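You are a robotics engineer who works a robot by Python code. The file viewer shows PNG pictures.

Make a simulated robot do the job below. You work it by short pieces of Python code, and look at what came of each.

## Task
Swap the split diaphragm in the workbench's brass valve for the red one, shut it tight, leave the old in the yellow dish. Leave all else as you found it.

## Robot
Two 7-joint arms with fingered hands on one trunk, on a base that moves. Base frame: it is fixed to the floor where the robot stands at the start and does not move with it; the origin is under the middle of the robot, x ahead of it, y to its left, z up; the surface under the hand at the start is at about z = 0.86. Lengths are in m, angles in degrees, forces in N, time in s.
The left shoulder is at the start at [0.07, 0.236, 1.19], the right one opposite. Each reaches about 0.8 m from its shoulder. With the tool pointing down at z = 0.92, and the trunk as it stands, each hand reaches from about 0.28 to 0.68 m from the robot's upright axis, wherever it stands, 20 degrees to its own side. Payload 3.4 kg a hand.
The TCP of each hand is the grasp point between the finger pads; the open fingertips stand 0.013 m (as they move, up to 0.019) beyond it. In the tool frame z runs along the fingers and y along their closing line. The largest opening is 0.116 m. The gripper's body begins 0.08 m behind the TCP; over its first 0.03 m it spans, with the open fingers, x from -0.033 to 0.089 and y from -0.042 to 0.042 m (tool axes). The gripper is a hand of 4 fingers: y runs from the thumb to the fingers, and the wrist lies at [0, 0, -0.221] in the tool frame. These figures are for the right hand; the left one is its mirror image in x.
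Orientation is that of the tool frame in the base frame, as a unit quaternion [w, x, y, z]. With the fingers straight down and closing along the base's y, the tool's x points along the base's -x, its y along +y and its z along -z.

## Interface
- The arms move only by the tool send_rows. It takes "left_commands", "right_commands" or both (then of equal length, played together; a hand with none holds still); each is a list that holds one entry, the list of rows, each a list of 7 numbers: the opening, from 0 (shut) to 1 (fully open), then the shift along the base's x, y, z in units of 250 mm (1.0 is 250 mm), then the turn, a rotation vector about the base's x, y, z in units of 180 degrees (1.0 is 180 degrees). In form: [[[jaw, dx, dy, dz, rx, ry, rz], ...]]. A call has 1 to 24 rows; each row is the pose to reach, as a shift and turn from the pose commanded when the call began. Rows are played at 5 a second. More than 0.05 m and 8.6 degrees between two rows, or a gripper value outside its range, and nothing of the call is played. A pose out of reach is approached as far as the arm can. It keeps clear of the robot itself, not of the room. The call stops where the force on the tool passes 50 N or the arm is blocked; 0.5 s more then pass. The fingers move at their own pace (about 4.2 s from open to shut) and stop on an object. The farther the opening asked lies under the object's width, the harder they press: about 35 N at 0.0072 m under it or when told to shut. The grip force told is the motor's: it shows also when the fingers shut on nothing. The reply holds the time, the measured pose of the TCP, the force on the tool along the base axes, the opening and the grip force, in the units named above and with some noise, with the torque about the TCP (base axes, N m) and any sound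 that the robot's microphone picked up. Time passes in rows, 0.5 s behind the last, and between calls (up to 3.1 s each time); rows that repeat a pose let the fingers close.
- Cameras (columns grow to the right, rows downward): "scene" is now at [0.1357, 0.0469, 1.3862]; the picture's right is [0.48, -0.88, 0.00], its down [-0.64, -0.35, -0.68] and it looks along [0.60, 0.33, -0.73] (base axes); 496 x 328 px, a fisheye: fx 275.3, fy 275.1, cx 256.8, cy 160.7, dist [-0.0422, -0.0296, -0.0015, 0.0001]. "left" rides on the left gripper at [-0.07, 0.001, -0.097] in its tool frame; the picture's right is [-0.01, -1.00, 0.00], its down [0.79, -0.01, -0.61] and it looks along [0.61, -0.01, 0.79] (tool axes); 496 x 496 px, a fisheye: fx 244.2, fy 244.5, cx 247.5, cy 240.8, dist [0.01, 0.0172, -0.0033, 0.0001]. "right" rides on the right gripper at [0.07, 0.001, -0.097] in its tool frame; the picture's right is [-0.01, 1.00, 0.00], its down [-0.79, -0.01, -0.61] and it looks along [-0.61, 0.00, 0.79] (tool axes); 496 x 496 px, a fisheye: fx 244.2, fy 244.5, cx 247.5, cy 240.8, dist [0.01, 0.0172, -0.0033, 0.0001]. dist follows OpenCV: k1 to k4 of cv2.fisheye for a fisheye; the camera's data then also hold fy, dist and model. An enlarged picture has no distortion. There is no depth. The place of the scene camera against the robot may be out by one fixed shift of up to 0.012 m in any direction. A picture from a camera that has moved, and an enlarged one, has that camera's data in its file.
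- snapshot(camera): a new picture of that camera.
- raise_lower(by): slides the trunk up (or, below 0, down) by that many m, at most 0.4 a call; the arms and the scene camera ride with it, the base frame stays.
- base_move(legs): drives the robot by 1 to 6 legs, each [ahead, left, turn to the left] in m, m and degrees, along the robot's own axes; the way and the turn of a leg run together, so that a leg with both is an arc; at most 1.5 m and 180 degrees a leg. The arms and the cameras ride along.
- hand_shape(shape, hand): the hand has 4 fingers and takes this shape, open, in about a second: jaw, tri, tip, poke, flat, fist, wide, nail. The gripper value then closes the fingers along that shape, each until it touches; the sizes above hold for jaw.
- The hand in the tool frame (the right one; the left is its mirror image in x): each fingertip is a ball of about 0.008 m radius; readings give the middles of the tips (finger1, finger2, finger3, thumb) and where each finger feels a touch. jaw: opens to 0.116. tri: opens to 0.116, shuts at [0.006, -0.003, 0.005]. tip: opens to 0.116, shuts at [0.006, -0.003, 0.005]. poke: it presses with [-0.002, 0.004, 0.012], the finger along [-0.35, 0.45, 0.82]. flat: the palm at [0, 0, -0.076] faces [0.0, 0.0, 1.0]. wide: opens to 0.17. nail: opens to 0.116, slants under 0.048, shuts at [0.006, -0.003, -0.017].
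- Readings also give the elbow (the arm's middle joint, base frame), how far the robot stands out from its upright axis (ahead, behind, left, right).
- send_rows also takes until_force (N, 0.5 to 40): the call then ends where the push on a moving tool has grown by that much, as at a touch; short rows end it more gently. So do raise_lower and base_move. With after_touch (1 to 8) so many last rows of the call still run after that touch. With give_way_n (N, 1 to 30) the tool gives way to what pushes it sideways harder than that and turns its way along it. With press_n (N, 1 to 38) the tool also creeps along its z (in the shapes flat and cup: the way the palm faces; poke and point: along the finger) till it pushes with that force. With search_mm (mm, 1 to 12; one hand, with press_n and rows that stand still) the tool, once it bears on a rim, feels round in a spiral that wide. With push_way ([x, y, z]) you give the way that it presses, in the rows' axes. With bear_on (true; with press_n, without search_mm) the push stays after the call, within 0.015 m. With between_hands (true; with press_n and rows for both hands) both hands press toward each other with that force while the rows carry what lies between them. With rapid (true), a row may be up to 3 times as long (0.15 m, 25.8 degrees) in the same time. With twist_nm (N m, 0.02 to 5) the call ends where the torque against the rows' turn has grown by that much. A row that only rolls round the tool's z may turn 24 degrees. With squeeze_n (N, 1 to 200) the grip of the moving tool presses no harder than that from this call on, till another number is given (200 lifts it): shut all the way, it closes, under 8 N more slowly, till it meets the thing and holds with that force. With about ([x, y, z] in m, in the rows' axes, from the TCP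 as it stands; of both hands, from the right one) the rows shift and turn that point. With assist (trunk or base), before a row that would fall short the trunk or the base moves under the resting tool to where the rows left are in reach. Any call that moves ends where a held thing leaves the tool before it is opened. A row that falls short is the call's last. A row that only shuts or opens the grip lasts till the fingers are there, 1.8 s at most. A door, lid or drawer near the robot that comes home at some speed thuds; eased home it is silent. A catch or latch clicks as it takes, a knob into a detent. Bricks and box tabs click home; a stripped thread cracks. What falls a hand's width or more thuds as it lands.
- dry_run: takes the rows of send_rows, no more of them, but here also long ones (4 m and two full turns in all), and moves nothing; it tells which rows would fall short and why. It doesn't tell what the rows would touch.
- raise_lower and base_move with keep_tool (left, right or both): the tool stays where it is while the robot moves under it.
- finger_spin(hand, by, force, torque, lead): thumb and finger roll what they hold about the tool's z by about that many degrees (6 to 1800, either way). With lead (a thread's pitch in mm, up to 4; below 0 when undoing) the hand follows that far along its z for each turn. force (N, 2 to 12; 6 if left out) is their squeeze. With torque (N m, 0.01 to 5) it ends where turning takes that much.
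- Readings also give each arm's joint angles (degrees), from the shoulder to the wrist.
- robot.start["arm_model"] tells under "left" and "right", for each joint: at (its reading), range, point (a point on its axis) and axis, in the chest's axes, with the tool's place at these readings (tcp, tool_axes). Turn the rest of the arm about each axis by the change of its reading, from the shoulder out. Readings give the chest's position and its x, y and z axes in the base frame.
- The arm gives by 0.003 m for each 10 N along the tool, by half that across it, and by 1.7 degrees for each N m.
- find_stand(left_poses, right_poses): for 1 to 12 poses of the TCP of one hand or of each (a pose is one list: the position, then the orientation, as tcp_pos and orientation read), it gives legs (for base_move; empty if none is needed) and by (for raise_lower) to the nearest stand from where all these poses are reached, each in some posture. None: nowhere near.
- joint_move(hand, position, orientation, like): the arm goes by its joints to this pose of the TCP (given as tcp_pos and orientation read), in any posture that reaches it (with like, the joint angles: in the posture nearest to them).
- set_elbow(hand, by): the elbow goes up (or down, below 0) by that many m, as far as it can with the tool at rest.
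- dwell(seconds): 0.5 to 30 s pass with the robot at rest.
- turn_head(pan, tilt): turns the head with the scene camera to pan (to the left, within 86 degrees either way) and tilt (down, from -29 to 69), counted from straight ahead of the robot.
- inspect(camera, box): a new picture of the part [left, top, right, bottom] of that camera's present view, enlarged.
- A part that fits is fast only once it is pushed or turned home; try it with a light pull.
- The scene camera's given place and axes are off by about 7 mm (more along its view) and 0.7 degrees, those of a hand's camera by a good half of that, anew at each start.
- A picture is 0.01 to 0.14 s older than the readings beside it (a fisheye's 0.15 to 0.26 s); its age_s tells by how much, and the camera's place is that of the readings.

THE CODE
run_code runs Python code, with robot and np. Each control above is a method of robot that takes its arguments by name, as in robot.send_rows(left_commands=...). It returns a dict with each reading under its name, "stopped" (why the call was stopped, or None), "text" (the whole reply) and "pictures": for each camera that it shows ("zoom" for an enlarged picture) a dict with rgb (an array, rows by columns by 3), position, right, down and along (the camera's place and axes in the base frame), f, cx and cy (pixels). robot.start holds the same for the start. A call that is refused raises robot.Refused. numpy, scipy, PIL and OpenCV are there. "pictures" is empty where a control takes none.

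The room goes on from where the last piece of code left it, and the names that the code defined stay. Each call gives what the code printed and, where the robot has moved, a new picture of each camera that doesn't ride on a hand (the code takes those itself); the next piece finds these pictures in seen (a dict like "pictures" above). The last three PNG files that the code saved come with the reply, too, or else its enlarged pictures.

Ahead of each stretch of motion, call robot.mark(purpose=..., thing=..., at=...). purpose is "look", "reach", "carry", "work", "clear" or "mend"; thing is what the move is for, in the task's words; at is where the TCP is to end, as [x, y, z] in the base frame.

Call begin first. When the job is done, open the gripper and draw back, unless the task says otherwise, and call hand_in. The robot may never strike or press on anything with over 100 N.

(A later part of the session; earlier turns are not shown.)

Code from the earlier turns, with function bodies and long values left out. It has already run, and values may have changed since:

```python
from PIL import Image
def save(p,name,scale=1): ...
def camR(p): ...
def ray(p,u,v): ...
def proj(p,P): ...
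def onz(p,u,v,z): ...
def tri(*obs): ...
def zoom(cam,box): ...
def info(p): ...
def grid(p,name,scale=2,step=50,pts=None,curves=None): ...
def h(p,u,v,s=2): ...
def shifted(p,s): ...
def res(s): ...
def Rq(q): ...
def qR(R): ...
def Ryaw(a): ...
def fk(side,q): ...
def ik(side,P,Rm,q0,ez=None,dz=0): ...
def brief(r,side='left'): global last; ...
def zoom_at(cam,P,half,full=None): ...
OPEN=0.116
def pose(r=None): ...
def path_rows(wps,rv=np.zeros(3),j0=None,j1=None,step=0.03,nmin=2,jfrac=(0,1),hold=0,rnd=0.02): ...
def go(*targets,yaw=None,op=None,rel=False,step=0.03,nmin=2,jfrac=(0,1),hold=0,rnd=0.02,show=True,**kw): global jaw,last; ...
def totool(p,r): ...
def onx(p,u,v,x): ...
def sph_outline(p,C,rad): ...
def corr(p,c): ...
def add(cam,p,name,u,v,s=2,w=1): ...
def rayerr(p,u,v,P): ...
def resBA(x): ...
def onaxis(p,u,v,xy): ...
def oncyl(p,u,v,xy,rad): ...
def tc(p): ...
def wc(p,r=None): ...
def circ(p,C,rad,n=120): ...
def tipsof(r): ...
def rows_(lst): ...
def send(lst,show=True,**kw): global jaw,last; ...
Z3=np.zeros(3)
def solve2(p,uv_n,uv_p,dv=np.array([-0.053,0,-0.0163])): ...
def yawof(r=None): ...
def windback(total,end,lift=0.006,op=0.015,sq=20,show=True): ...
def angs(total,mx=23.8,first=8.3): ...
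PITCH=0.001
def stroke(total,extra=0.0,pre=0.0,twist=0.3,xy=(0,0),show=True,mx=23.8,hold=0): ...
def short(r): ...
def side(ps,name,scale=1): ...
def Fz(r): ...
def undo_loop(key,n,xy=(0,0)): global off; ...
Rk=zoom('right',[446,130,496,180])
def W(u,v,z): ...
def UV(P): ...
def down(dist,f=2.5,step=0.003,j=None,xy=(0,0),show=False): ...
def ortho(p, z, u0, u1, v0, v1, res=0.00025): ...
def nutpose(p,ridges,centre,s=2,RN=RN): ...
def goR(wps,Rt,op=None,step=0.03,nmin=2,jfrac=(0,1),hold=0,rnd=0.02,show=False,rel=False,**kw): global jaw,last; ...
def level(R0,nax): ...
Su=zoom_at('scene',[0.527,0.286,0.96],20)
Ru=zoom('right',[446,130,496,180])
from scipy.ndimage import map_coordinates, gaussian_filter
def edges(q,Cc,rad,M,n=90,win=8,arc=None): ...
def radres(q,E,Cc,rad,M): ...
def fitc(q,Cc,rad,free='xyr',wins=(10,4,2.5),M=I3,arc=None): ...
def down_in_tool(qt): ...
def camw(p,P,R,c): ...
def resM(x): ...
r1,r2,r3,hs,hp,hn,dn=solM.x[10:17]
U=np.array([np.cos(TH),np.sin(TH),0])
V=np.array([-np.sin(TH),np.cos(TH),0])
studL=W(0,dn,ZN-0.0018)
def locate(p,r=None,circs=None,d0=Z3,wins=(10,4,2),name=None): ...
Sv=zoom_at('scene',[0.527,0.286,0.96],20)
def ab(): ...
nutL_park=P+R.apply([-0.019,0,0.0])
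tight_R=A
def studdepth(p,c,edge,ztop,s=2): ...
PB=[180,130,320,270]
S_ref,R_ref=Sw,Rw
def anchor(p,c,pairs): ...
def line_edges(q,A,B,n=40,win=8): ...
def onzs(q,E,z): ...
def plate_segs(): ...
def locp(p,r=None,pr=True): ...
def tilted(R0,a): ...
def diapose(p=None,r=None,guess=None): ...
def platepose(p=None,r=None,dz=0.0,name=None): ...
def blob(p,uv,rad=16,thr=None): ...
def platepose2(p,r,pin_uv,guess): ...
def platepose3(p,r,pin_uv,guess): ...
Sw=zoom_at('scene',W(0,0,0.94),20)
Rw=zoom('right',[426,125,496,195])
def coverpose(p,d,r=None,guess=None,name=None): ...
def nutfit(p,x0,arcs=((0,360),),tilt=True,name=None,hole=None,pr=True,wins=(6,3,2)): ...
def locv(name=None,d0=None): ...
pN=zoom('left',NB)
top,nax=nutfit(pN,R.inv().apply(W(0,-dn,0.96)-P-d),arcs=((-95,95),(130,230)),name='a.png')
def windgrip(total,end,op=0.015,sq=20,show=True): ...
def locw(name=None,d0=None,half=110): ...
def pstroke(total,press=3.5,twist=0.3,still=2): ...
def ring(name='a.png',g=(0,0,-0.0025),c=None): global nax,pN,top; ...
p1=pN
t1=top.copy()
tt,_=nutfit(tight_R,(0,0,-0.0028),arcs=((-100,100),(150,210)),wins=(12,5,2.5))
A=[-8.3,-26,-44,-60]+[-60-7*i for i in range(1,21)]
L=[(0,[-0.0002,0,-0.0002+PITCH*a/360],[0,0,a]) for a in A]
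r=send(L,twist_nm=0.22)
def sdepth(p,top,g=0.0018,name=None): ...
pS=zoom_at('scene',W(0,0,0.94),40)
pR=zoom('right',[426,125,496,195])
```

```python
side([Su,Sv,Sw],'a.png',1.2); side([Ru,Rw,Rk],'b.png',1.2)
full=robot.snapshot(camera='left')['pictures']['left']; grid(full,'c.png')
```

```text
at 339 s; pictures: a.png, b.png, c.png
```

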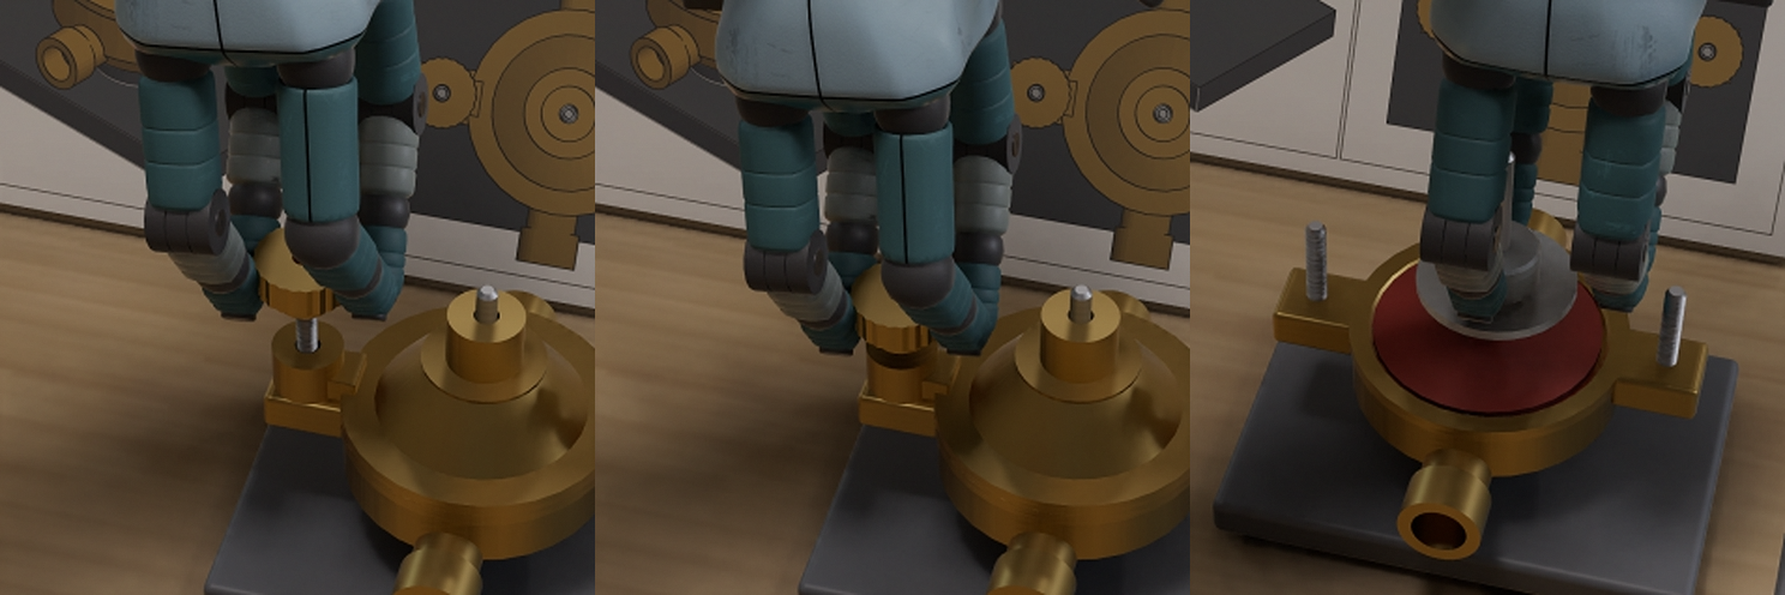

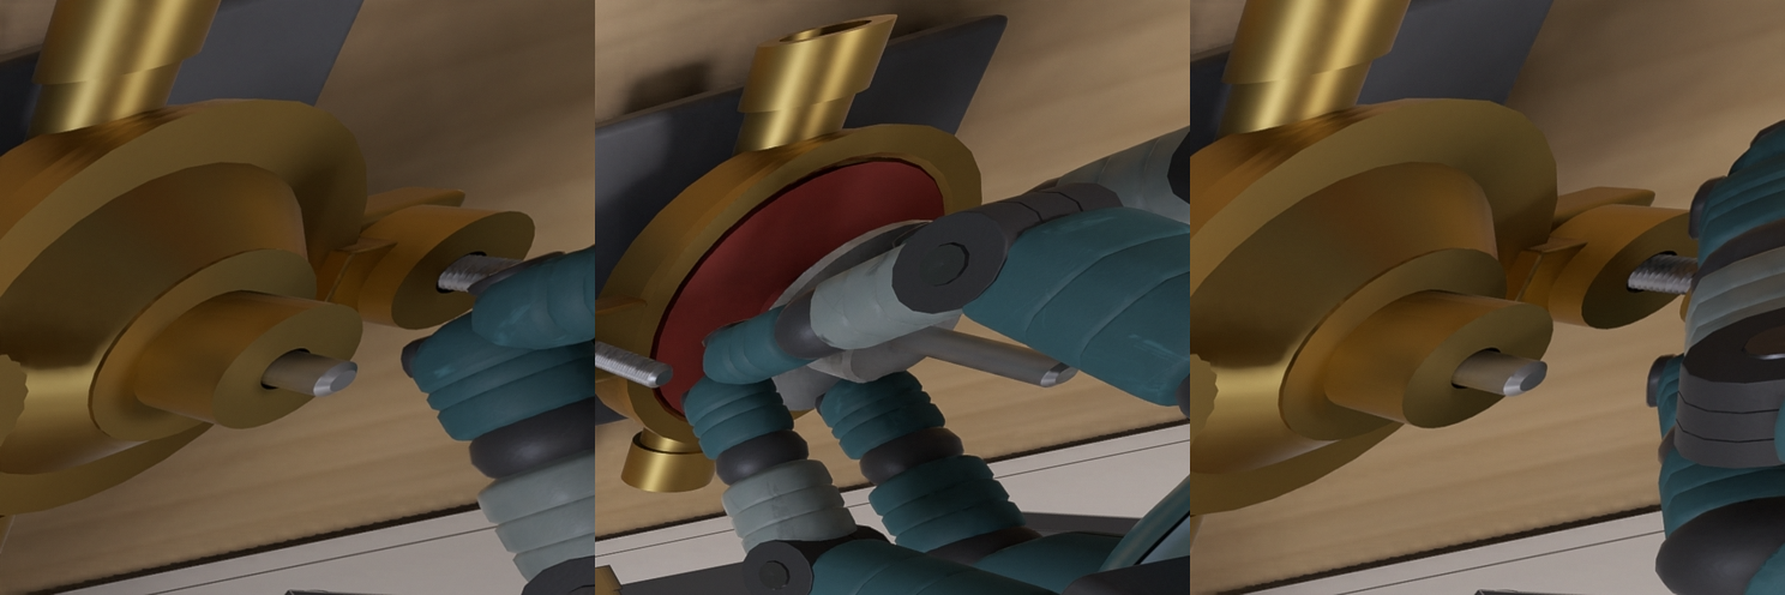

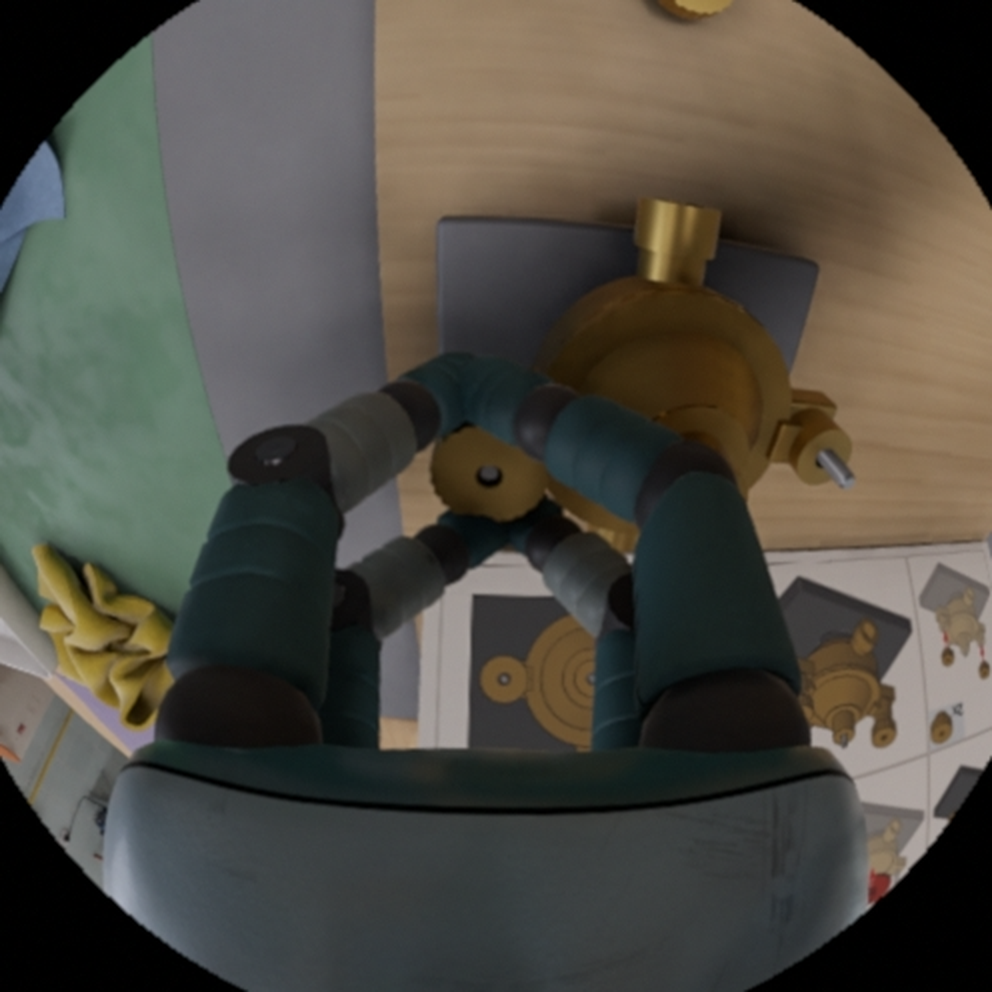

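```python
import cv2
def Kof(p): return np.array([[p['f'],0,p['cx']],[0,p.get('fy',p['f']),p['cy']],[0,0,1.]])
def warp_to(src,dst):
    H=Kof(dst)@camR(dst).T@camR(src)@np.linalg.inv(Kof(src))
    return cv2.warpPerspective(np.asarray(src['rgb']).astype(np.uint8),H,dst['rgb'].shape[1::-1],flags=cv2.INTER_CUBIC)
def gm(a):
    a=gaussian_filter(np.log(np.asarray(a).astype(float)+15),(1,1,0)); gy,gx=np.gradient(a,axis=(0,1)); return np.sqrt(np.sqrt((gx**2+gy**2).sum(2))).astype(np.float32)
def shift_of(A,B,box,m=14):
    l,t,r_,b=box; res=cv2.matchTemplate(B[t-m:b+m,l-m:r_+m],A[t:b,l:r_],cv2.TM_CCOEFF_NORMED); j,i=np.unravel_index(res.argmax(),res.shape)
    f=lambda a,b,c:0.5*(a-c)/(a-2*b+c)
    try: return np.array([i-m+f(*res[j,i-1:i+2]),j-m+f(*res[j-1:j+2,i])]),res.max()
    except: return np.array([i-m,j-m]),res.max()
pS=zoom_at('scene',W(0,0.04,0.95),34); a=warp_to(pS,Su); A,B=gm(Su['rgb']),gm(a)
for nm,bx in (('lug',(218,330,280,365)),('port',(328,445,402,480)),('ear top',(222,266,246,305)),('ear top r',(268,266,290,295)),('boss',(370,245,392,310)),('cone',(308,330,420,402)),('pin',(394,234,418,255))): print('S',nm,*shift_of(A,B,bx))
pR=zoom('right',[440,128,496,184]); b=warp_to(pR,Ru); A,B=gm(Ru['rgb']),gm(b)
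for nm,bx in (('lug',(340,150,392,168)),('port',(24,20,160,90)),('ear',(410,170,450,195)),('flange',(270,84,312,150))): print('R',nm,*shift_of(A,B,bx))
for p_,nm in ((Su,'S'),(Ru,'R')):
    E=W(0,dn,0.9398); print(nm,'px per mm u,v,z',[(proj(p_,E+0.001*a_)-proj(p_,E)).round(2) for a_ in (U,V,np.array([0,0,1]))])
Image.fromarray(np.vstack([np.hstack([Su['rgb'],a]),np.hstack([Ru['rgb'],b])]).astype(np.uint8)).resize((1488,1488),Image.LANCZOS).save('a.png')
```

```text
S lug [-3.9264  1.9296] 0.8611209
S port [-4.7531  2.2407] 0.8617569
S ear top [-3.7748  0.447 ] 0.95199883
S ear top r [-4.0282  0.3622] 0.94425696
S boss [-4.0599  1.1036] 0.967045
S cone [-4.0531  1.1396] 0.8437234
S pin [-4.1156  1.5114] 0.75915974
R lug [ 2.5339 -3.3578] 0.8534331
R port [ 2.9156 -4.4047] 0.53645205
R ear [-0.2529  0.242 ] 0.95661974
R flange [ 1.0151 -0.9967] 0.88655835
S px per mm u,v,z [array([ 0.78, -1.97]), array([-2.78, -0.5 ]), array([-0.08, -2.06])]
R px per mm u,v,z [array([-2.78,  4.62]), array([ 5.02, -1.22]), array([5.24, 0.54])]
at 339 s; pictures: a.png
```

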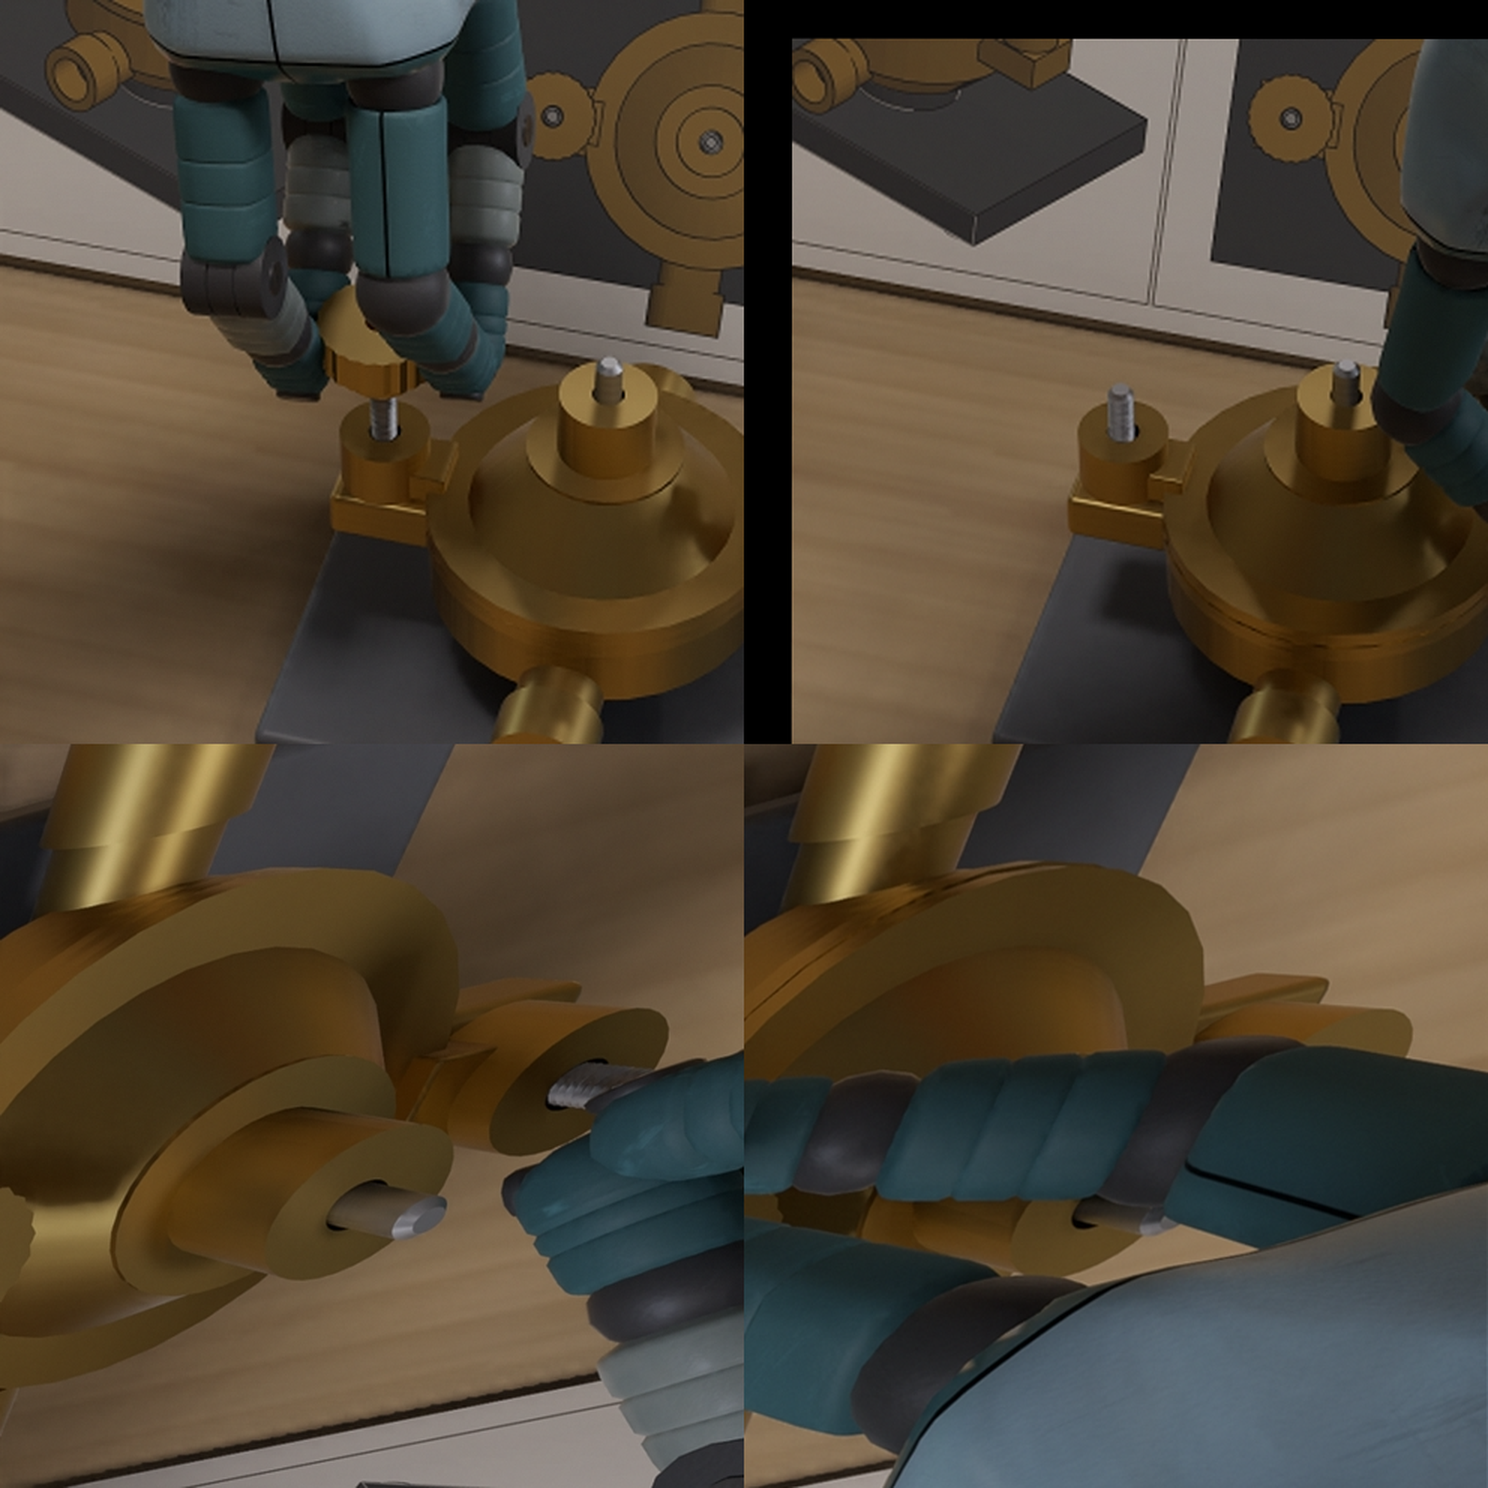

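```python
s_=robot.snapshot(camera='left'); print([k for k in s_.keys()]); print(s_['text'][:600])
print(last['text'])
for nm in ('Lx','Lx2','Lw','Lw2','Ly'):
    p_=globals()[nm]; print(nm,p_['f'],p_['cx'],p_['cy'],p_['position'])
print(tight_R['position'],tight_R['f'])
```

```text
['stopped', 'text', 'taken', 'pictures']
taken
clock: 339.4
left_tcp_pos: [0.5521, 0.1845, 0.9536]
left_orientation: [0.0, 0.992, 0.125, -0.005]
left_force: [2.7, -1.2, 0.0]
left_moment: [-0.02, -0.04, 0.1]
left_opening: 0.0
left_finger_force: 19.6
left_shape: tip
left_fingertips: [[-0.0193, 0.0083, 0.0057], [0.0193, -0.0013, 0.0011], [0.0196, -0.0062, 0.0063], [-0.0203, -0.0002, -0.0001]]
left_touch: [-, [0.0159, -0.0017, 0.0019], -, -]
left_joint angles: [76.2, 34.1, -72.0, 79.2, 77.0, -97.7, -33.2]
left_elbow: [0.3068, 0.3685, 1.1419]
right_tcp_pos: [0.5708, -0.0064, 1.0539]
right_orientation: [-0.002, 0.0, 1.0, -0.001]
right_force: [-0.5, -0.3, 0.3]
right_moment: [-0.01, -0.01, 0.0]
right_opening: 0.1158
right_finger_force: 0.1
right_shape: jaw
right_fingertips: [[0.0192, 0.0665, 0.0046], [-0.0186, 0.066, 0.0048], [-0.0189, -0.0656, 0.0046], [0.0183, -0.0661, 0.0048]]
right_joint angles: [107.9, -1.1, -107.8, 46.9, -64.9, 89.6, 135.1]
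right_elbow: [0.3331, -0.2064, 1.2666]
left joints allow a turn about the tool's z of: [140.0, -210.0]
trunk travel left (down, up): [-0.699, 0.241]
robot x, y, heading: [0.0019, 0.001, -0.1]
stands out: [0.621, 0.263, 0.441, 0.294]
chest position: [0.0056, -0.0, 1.1929]
chest axes: [[1.0, -0.0001, -0.0045], [0.0001, 1.0, -0.0006], [0.0045, 0.0006, 1.0]]
head pan, tilt: [28.5, 46.9]
Lx 715.9 246.1 290.8 [0.574  0.2501 1.0635]
Lx2 370.1 389.2 513.9 [0.574  0.2501 1.0635]
Lw 784.9 238.4 395.9 [0.5197 0.2197 1.059 ]
Lw2 375.0 241.0 543.2 [0.5387 0.2352 1.0571]
Ly 437.1 251.9 437.8 [0.5282 0.2816 1.0702]
[0.5701 0.2513 1.0509] 1369.1
at 339 s; pictures: none, as the robot has not moved
```

```python
y0=yawof(); 
L=[(0,[0.0002,0,0],[0,0,a]) for a in (-3,-6,-9,-12)]
r=send(L,twist_nm=0.2); short(r)
ring('a.png',g=top); sdepth(pN,top); print(y0,yawof())
```

```text
clock: 340.6
left_tcp_pos: [0.5524, 0.1841, 0.9535]
left_orientation: [0.001, 1.0, 0.023, -0.003]
left_force: [-1.1, -2.0, 0.1]
left_moment: [-0.02, -0.02, 0.15]
left_opening: 0.0
left_finger_force: 20.5
left_shape: tip
left_fingertips: [[-0.0193, 0.0083, 0.0057], [0.0186, -0.0015, 0.0007], [0.0186, -0.0089, 0.0064], [-0.0204, 0.0006, 0.0001]]
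left_joint angles: [76.4, 33.8, -72.4, 78.7, 77.0, -97.5, -45.2]
left_elbow: [0.3102, 0.3643, 1.1427]
left joints allow a turn about the tool's z of: [120.0, -220.0]
robot x, y, heading: [0.0019, 0.001, -0.1]
chest position: [0.005, 0.0004, 1.192]
340.6 [0.5524 0.1841 0.9535] yaw -177.4 j7 -45.2 F [-1.1, -2.0, 0.1] M [-0.02, -0.02, 0.15] op 0.0 20.5 stop: None []
nut top [-0.0009 -0.0002 -0.0042] axis [ 0.0115 -0.0103  0.9999] phase 13.9 depth 0.00053 131 med 0.008 mm
hole off 0.004 r 3.373 | depth 1.796 r 2.048 90 90 0.027 0.001
-165.6358874656331 -177.36449444515665
at 341 s; pictures: scene, a.png
```

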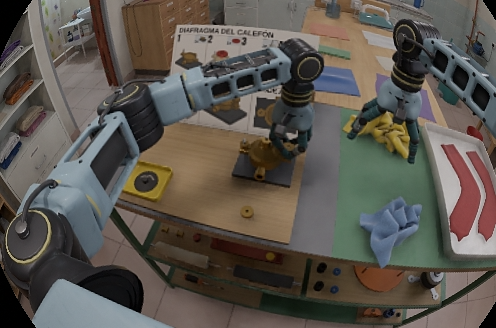

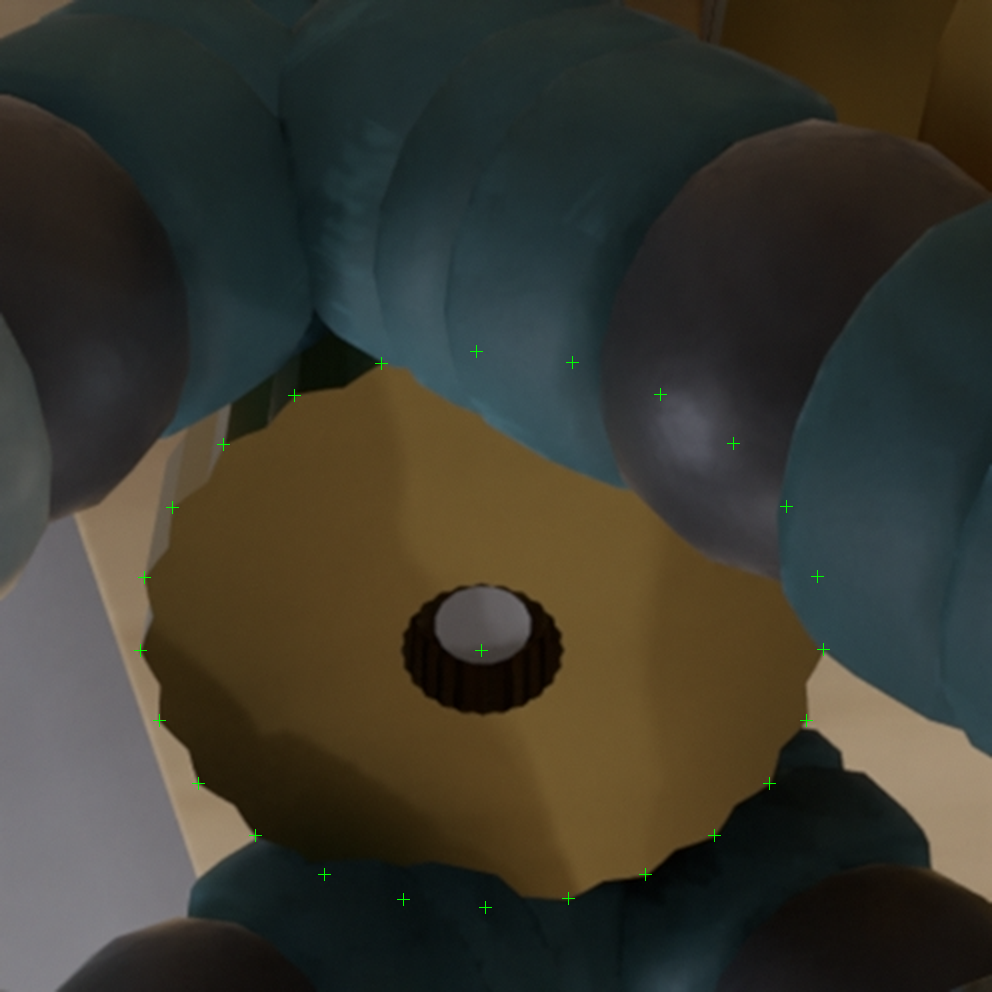

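```python
y0=yawof(); 
L=[(0,Z3,Z3)]+[(0,Z3,[0,0,a]) for a in (-3.5,-7,-10.5,-14)]
r=send(L,twist_nm=0.18,squeeze_n=35); short(r)
ring('a.png',g=top); sdepth(pN,top); print(y0,yawof())
```

```text
clock: 342.7
left_tcp_pos: [0.552, 0.1845, 0.9539]
left_orientation: [0.0, 0.995, -0.1, -0.003]
left_force: [1.6, -2.1, -0.9]
left_moment: [-0.02, 0.0, 0.17]
left_opening: 0.0
left_finger_force: 34.9
left_shape: tip
left_fingertips: [[-0.0193, 0.0083, 0.0057], [0.0186, -0.0015, 0.0007], [0.0187, -0.0087, 0.0072], [-0.0204, 0.0006, 0.0001]]
left_joint angles: [76.7, 34.1, -72.7, 79.2, 77.2, -97.4, -58.8]
left_elbow: [0.3018, 0.3692, 1.1438]
left joints allow a turn about the tool's z of: [110.0, -240.0]
robot x, y, heading: [0.0019, 0.001, -0.1]
chest position: [0.0045, 0.0014, 1.1927]
342.7 [0.552  0.1845 0.9539] yaw 168.5 j7 -58.8 F [1.6, -2.1, -0.9] M [-0.02, 0.0, 0.17] op 0.0 34.9 stop: None []
nut top [-0.0008  0.0002 -0.0039] axis [ 0.0106 -0.0117  0.9999] phase 0.6 depth 0.00055 114 med 0.011 mm
hole off 0.009 r 3.369 | depth 1.793 r 2.050 90 90 0.025 0.0
-177.36449444515665 168.5217003913053
at 343 s; pictures: scene, a.png
```

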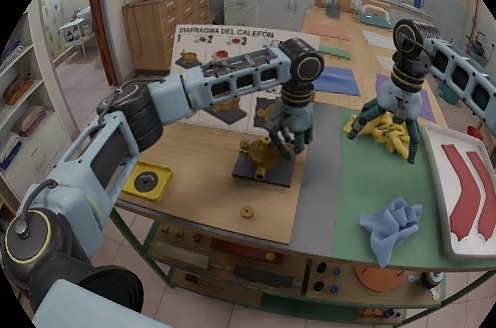

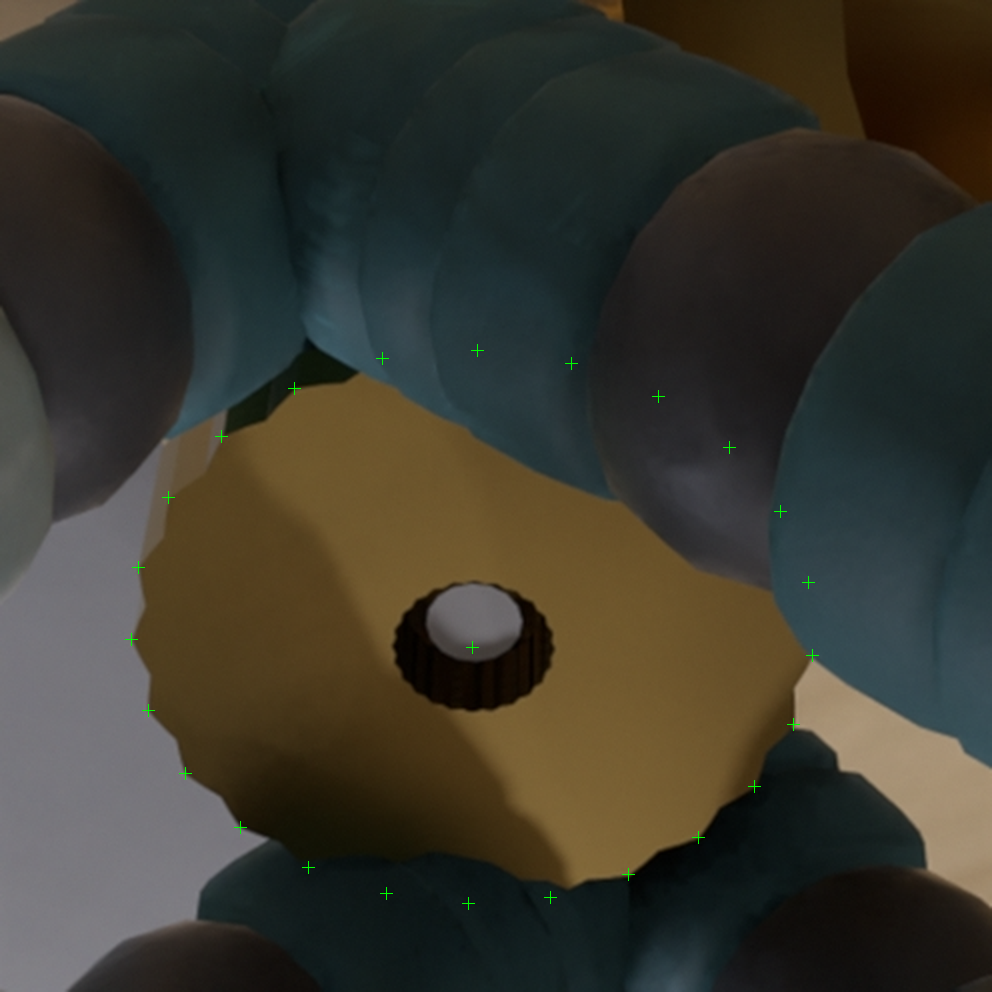

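```python
P,R=pose()
robot.mark(purpose='clear',thing='right thumb nut',at=[float(P[0]),float(P[1]),0.992])
j=0.015/OPEN
r=send([(j*0.5,[0,0,0.002],Z3),(j,[0,0,0.006],Z3),(j,[0,0,0.018],Z3),(j*1.3,[0,0,0.038],Z3)],show=False); short(r)
RL=Ryaw(-51)
TnL=np.array(nutL_park)-RL.apply([-0.019,0,0])+[0,0,0.001]
robot.mark(purpose='reach',thing='left thumb nut',at=[float(v) for v in TnL])
P,R=pose()
r=goR([[P[0]-0.008,P[1]-0.001,1.003],[P[0]-0.10,P[1]+0.015,0.995],TnL+[0,0,0.05],TnL+[0,0,0.022]],RL,op=0.04,hold=1,rnd=0.012)
pN=zoom('left',PB); P,R=pose()
top,nax=nutfit(pN,R.inv().apply(np.array(nutL_park)-P),arcs=((-100,100),(130,230)),name='a.png',wins=(16,6,2.5))
grid(zoom_at('scene',W(0,0,0.94),40),'b.png'); grid(zoom('right',[406,115,496,205]),'c.png')
```

```text
344.9 [0.5506 0.1847 0.9922] yaw 168.3 j7 -58.7 F [0.1, 0.4, -0.1] M [0.01, -0.04, -0.05] op 0.02 0.2 stop: None []
349.9 [0.3874 0.2232 0.9046] yaw -51.1 j7 97.7 F [-0.1, -0.1, 0.6] M [0.02, -0.01, 0.04] op 0.0393 0.1 stop: None []
nut top [-0.0183 -0.0002  0.0241] axis [0.7116 0.0012 0.7026] phase 3.6 depth 0.00025 256 med 0.099 mm
at 350 s; pictures: scene, a.png, b.png, c.png
```

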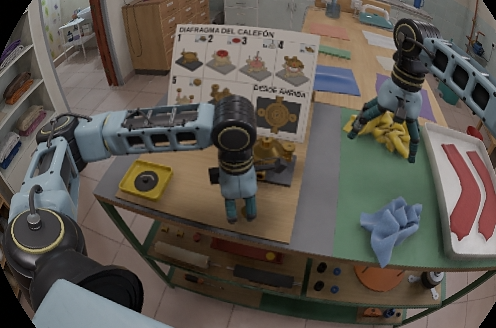

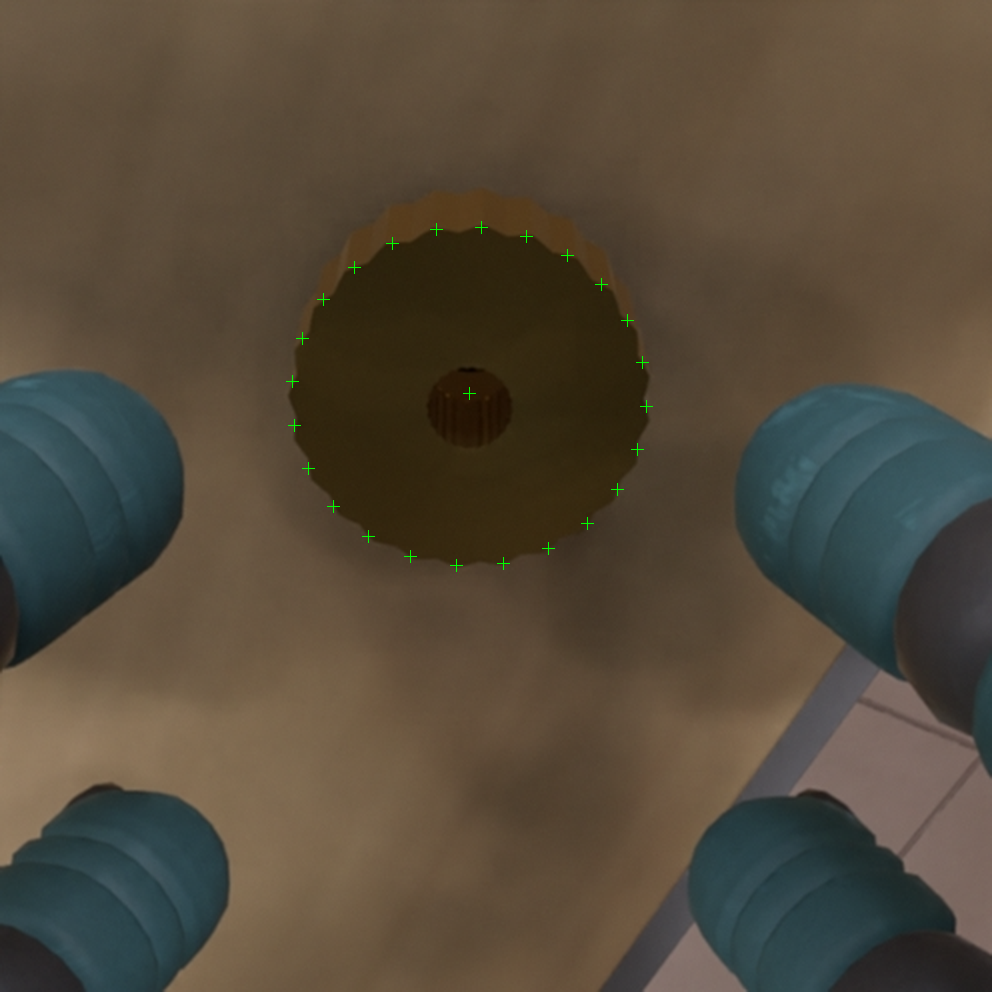

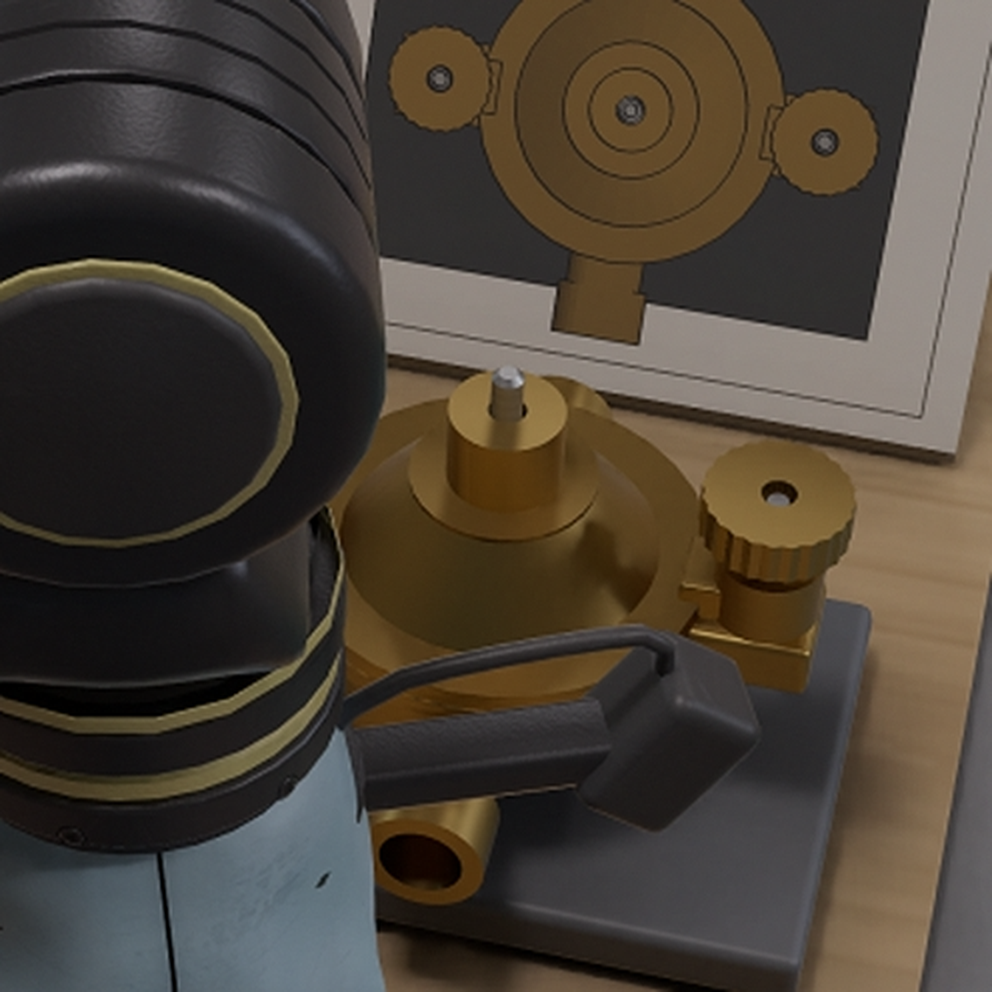

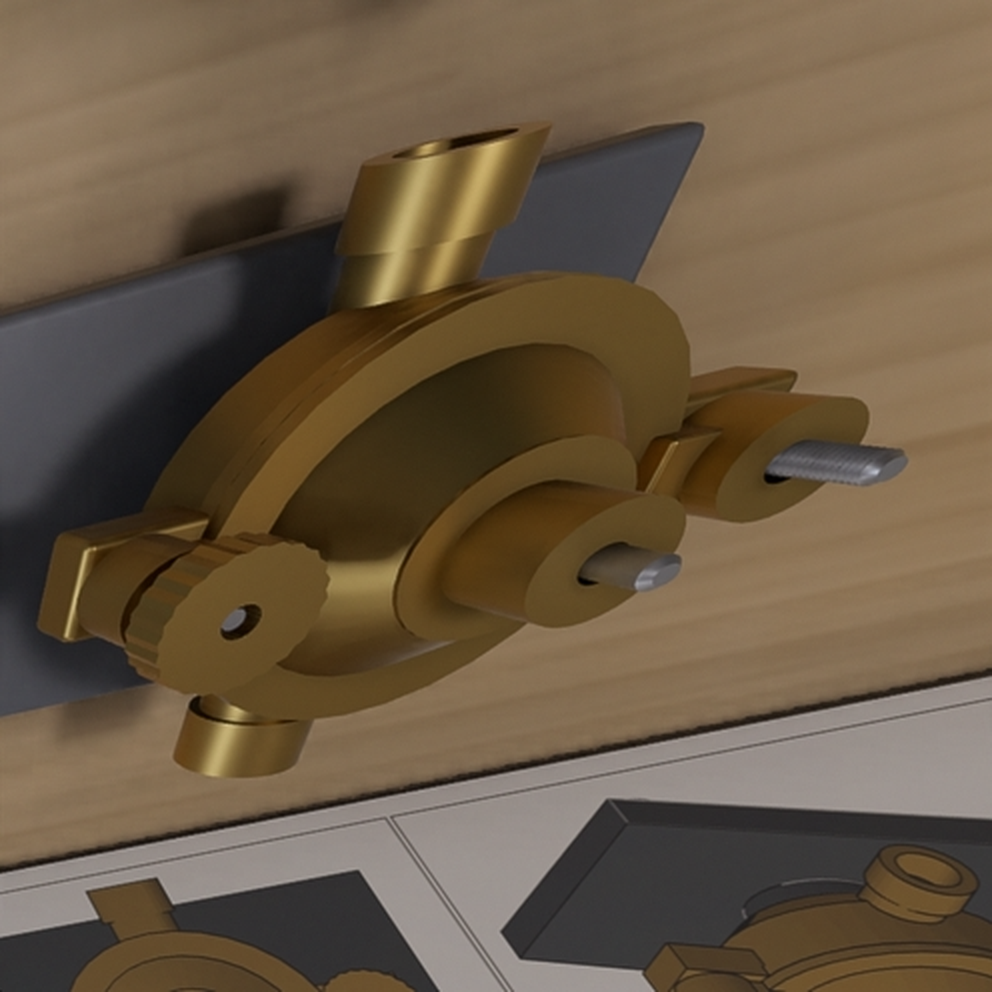

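```python
top,nax=nutfit(pN,[-0.0186,0,0.021],arcs=((-100,100),(130,230)),tilt=False,hole=(470,407),wins=(12,6,2.5))
assert abs(top[0]+0.019)<0.003 and abs(top[2]-0.0215)<0.004
s=R.apply([top[0]+0.0188,top[1]-0.0001,0.0])+np.array([0,0,-(top[2]+0.0000)])
r=send([(0.04/OPEN,s*[1,1,0.4],Z3),(0.037/OPEN,s*[1,1,0.8],Z3),(0.037/OPEN,s,Z3),(0.033/OPEN,s,Z3),(0,s,Z3),(0,s,Z3),(0,s,Z3)],squeeze_n=10)
pN=zoom('left',PB)
top,nax=nutfit(pN,[-0.0188,0,-0.0005],arcs=((-100,100),(130,230)),tilt=False,name='a.png',wins=(12,6,2.5))
```

```text
nut top [-0.0184 -0.0002  0.0212] axis [-0. -0.  1.] phase 3.7 depth 0.00055 300 med 0.013 mm
clock: 351.9
left_tcp_pos: [0.3884, 0.2234, 0.884]
left_orientation: [-0.002, 0.431, 0.902, -0.003]
left_force: [-0.1, 0.0, 0.6]
left_mean force: [-0.23, -0.02, 0.12]
left_moment: [0.02, -0.01, -0.02]
left_opening: 0.0239
left_finger_force: 10.0
left_shape: tip
left_fingertips: [[-0.0189, 0.019, 0.0044], [0.0194, 0.0073, 0.0001], [0.0187, -0.0068, 0.0006], [-0.0184, -0.0198, 0.0044]]
left_touch: [[-0.0186, 0.0131, 0.0043], -, -, [-0.0177, -0.014, 0.0044]]
left_joint angles: [58.3, 62.3, -71.8, 122.7, 72.7, -89.2, 97.2]
left_elbow: [0.2035, 0.4629, 1.1187]
left joints allow a turn about the tool's z of: [270.0, -90.0]
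robot x, y, heading: [0.0019, 0.001, -0.1]
chest position: [0.0025, 0.0009, 1.1907]
nut top [-0.0187  0.     -0.0007] axis [-0.  0.  1.] phase 7.4 depth 0.00053 262 med 0.017 mm
at 352 s; pictures: scene, a.png
```

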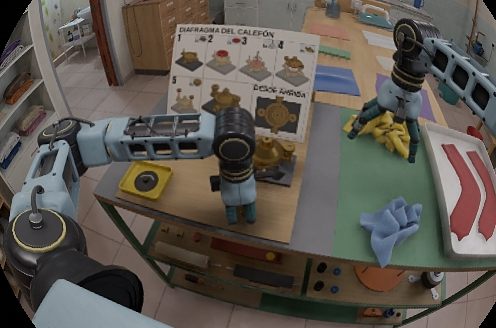

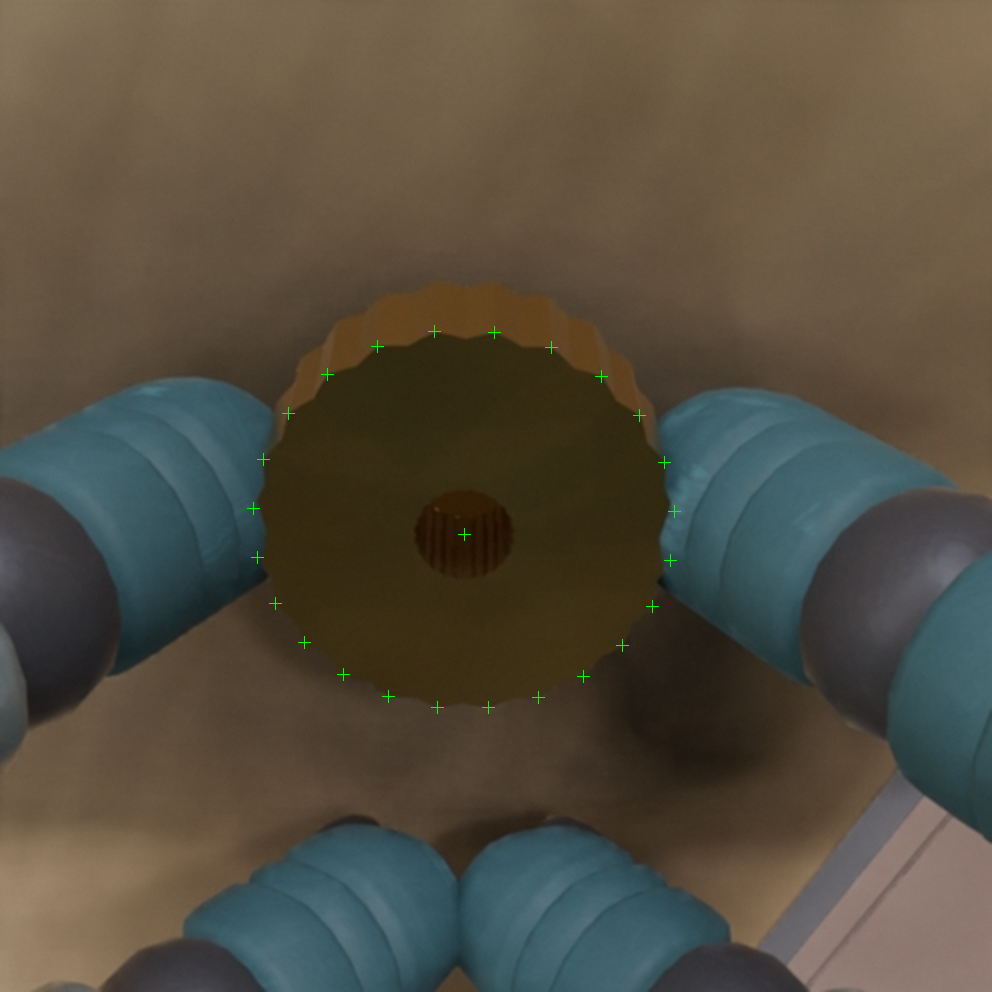

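```python
P,R=pose()
T=np.array(studL)-RL.apply([top[0],top[1],0]); T[2]=0.959
robot.mark(purpose='carry',thing='left thumb nut',at=[float(v) for v in T])
Tt=T-np.array([0.001,-0.0008,0])
r=goR([P+[0,0,0.008],P+[0.003,0.001,0.05],[P[0]+0.04,P[1]+0.025,0.988],[Tt[0],Tt[1],0.993],[Tt[0],Tt[1],0.975]],RL,op=0,hold=2,rnd=0.01,step=0.027)
Cv2=W(0.0005,0.0001,0.9296)
d=locw('a.png'); P,R=pose()
pN=zoom('left',PB)
top,nax=nutfit(pN,top,arcs=((-95,95),(130,230)),name='b.png')
nt=P+d+R.apply(top); nb=nt+R.apply(nax)*0.016; print('nut top',UV(nt),'bottom',UV(nb))
grid(zoom_at('scene',W(0,dn,0.96),22),'c.png')
```

```text
355.0 [0.5139 0.2979 0.9727] yaw -50.9 j7 73.0 F [0.41, -0.21, -0.35] M [0.02, 0.01, 0.03] op 0.0238 9.8 stop: None []
locate [ 0.0011  0.0012 -0.0015] [90, 84, 77] med 0.050 mm
TCP [-0.0082  0.0692  0.9712]
nut top [-0.0187  0.0002 -0.0005] axis [ 0.0033 -0.0101  0.9999] phase 8.0 depth 0.00054 232 med 0.012 mm
nut top [-0.0002  0.0522  0.9718] bottom [-0.0004  0.0522  0.9558]
at 355 s; pictures: scene, a.png, b.png, c.png
```

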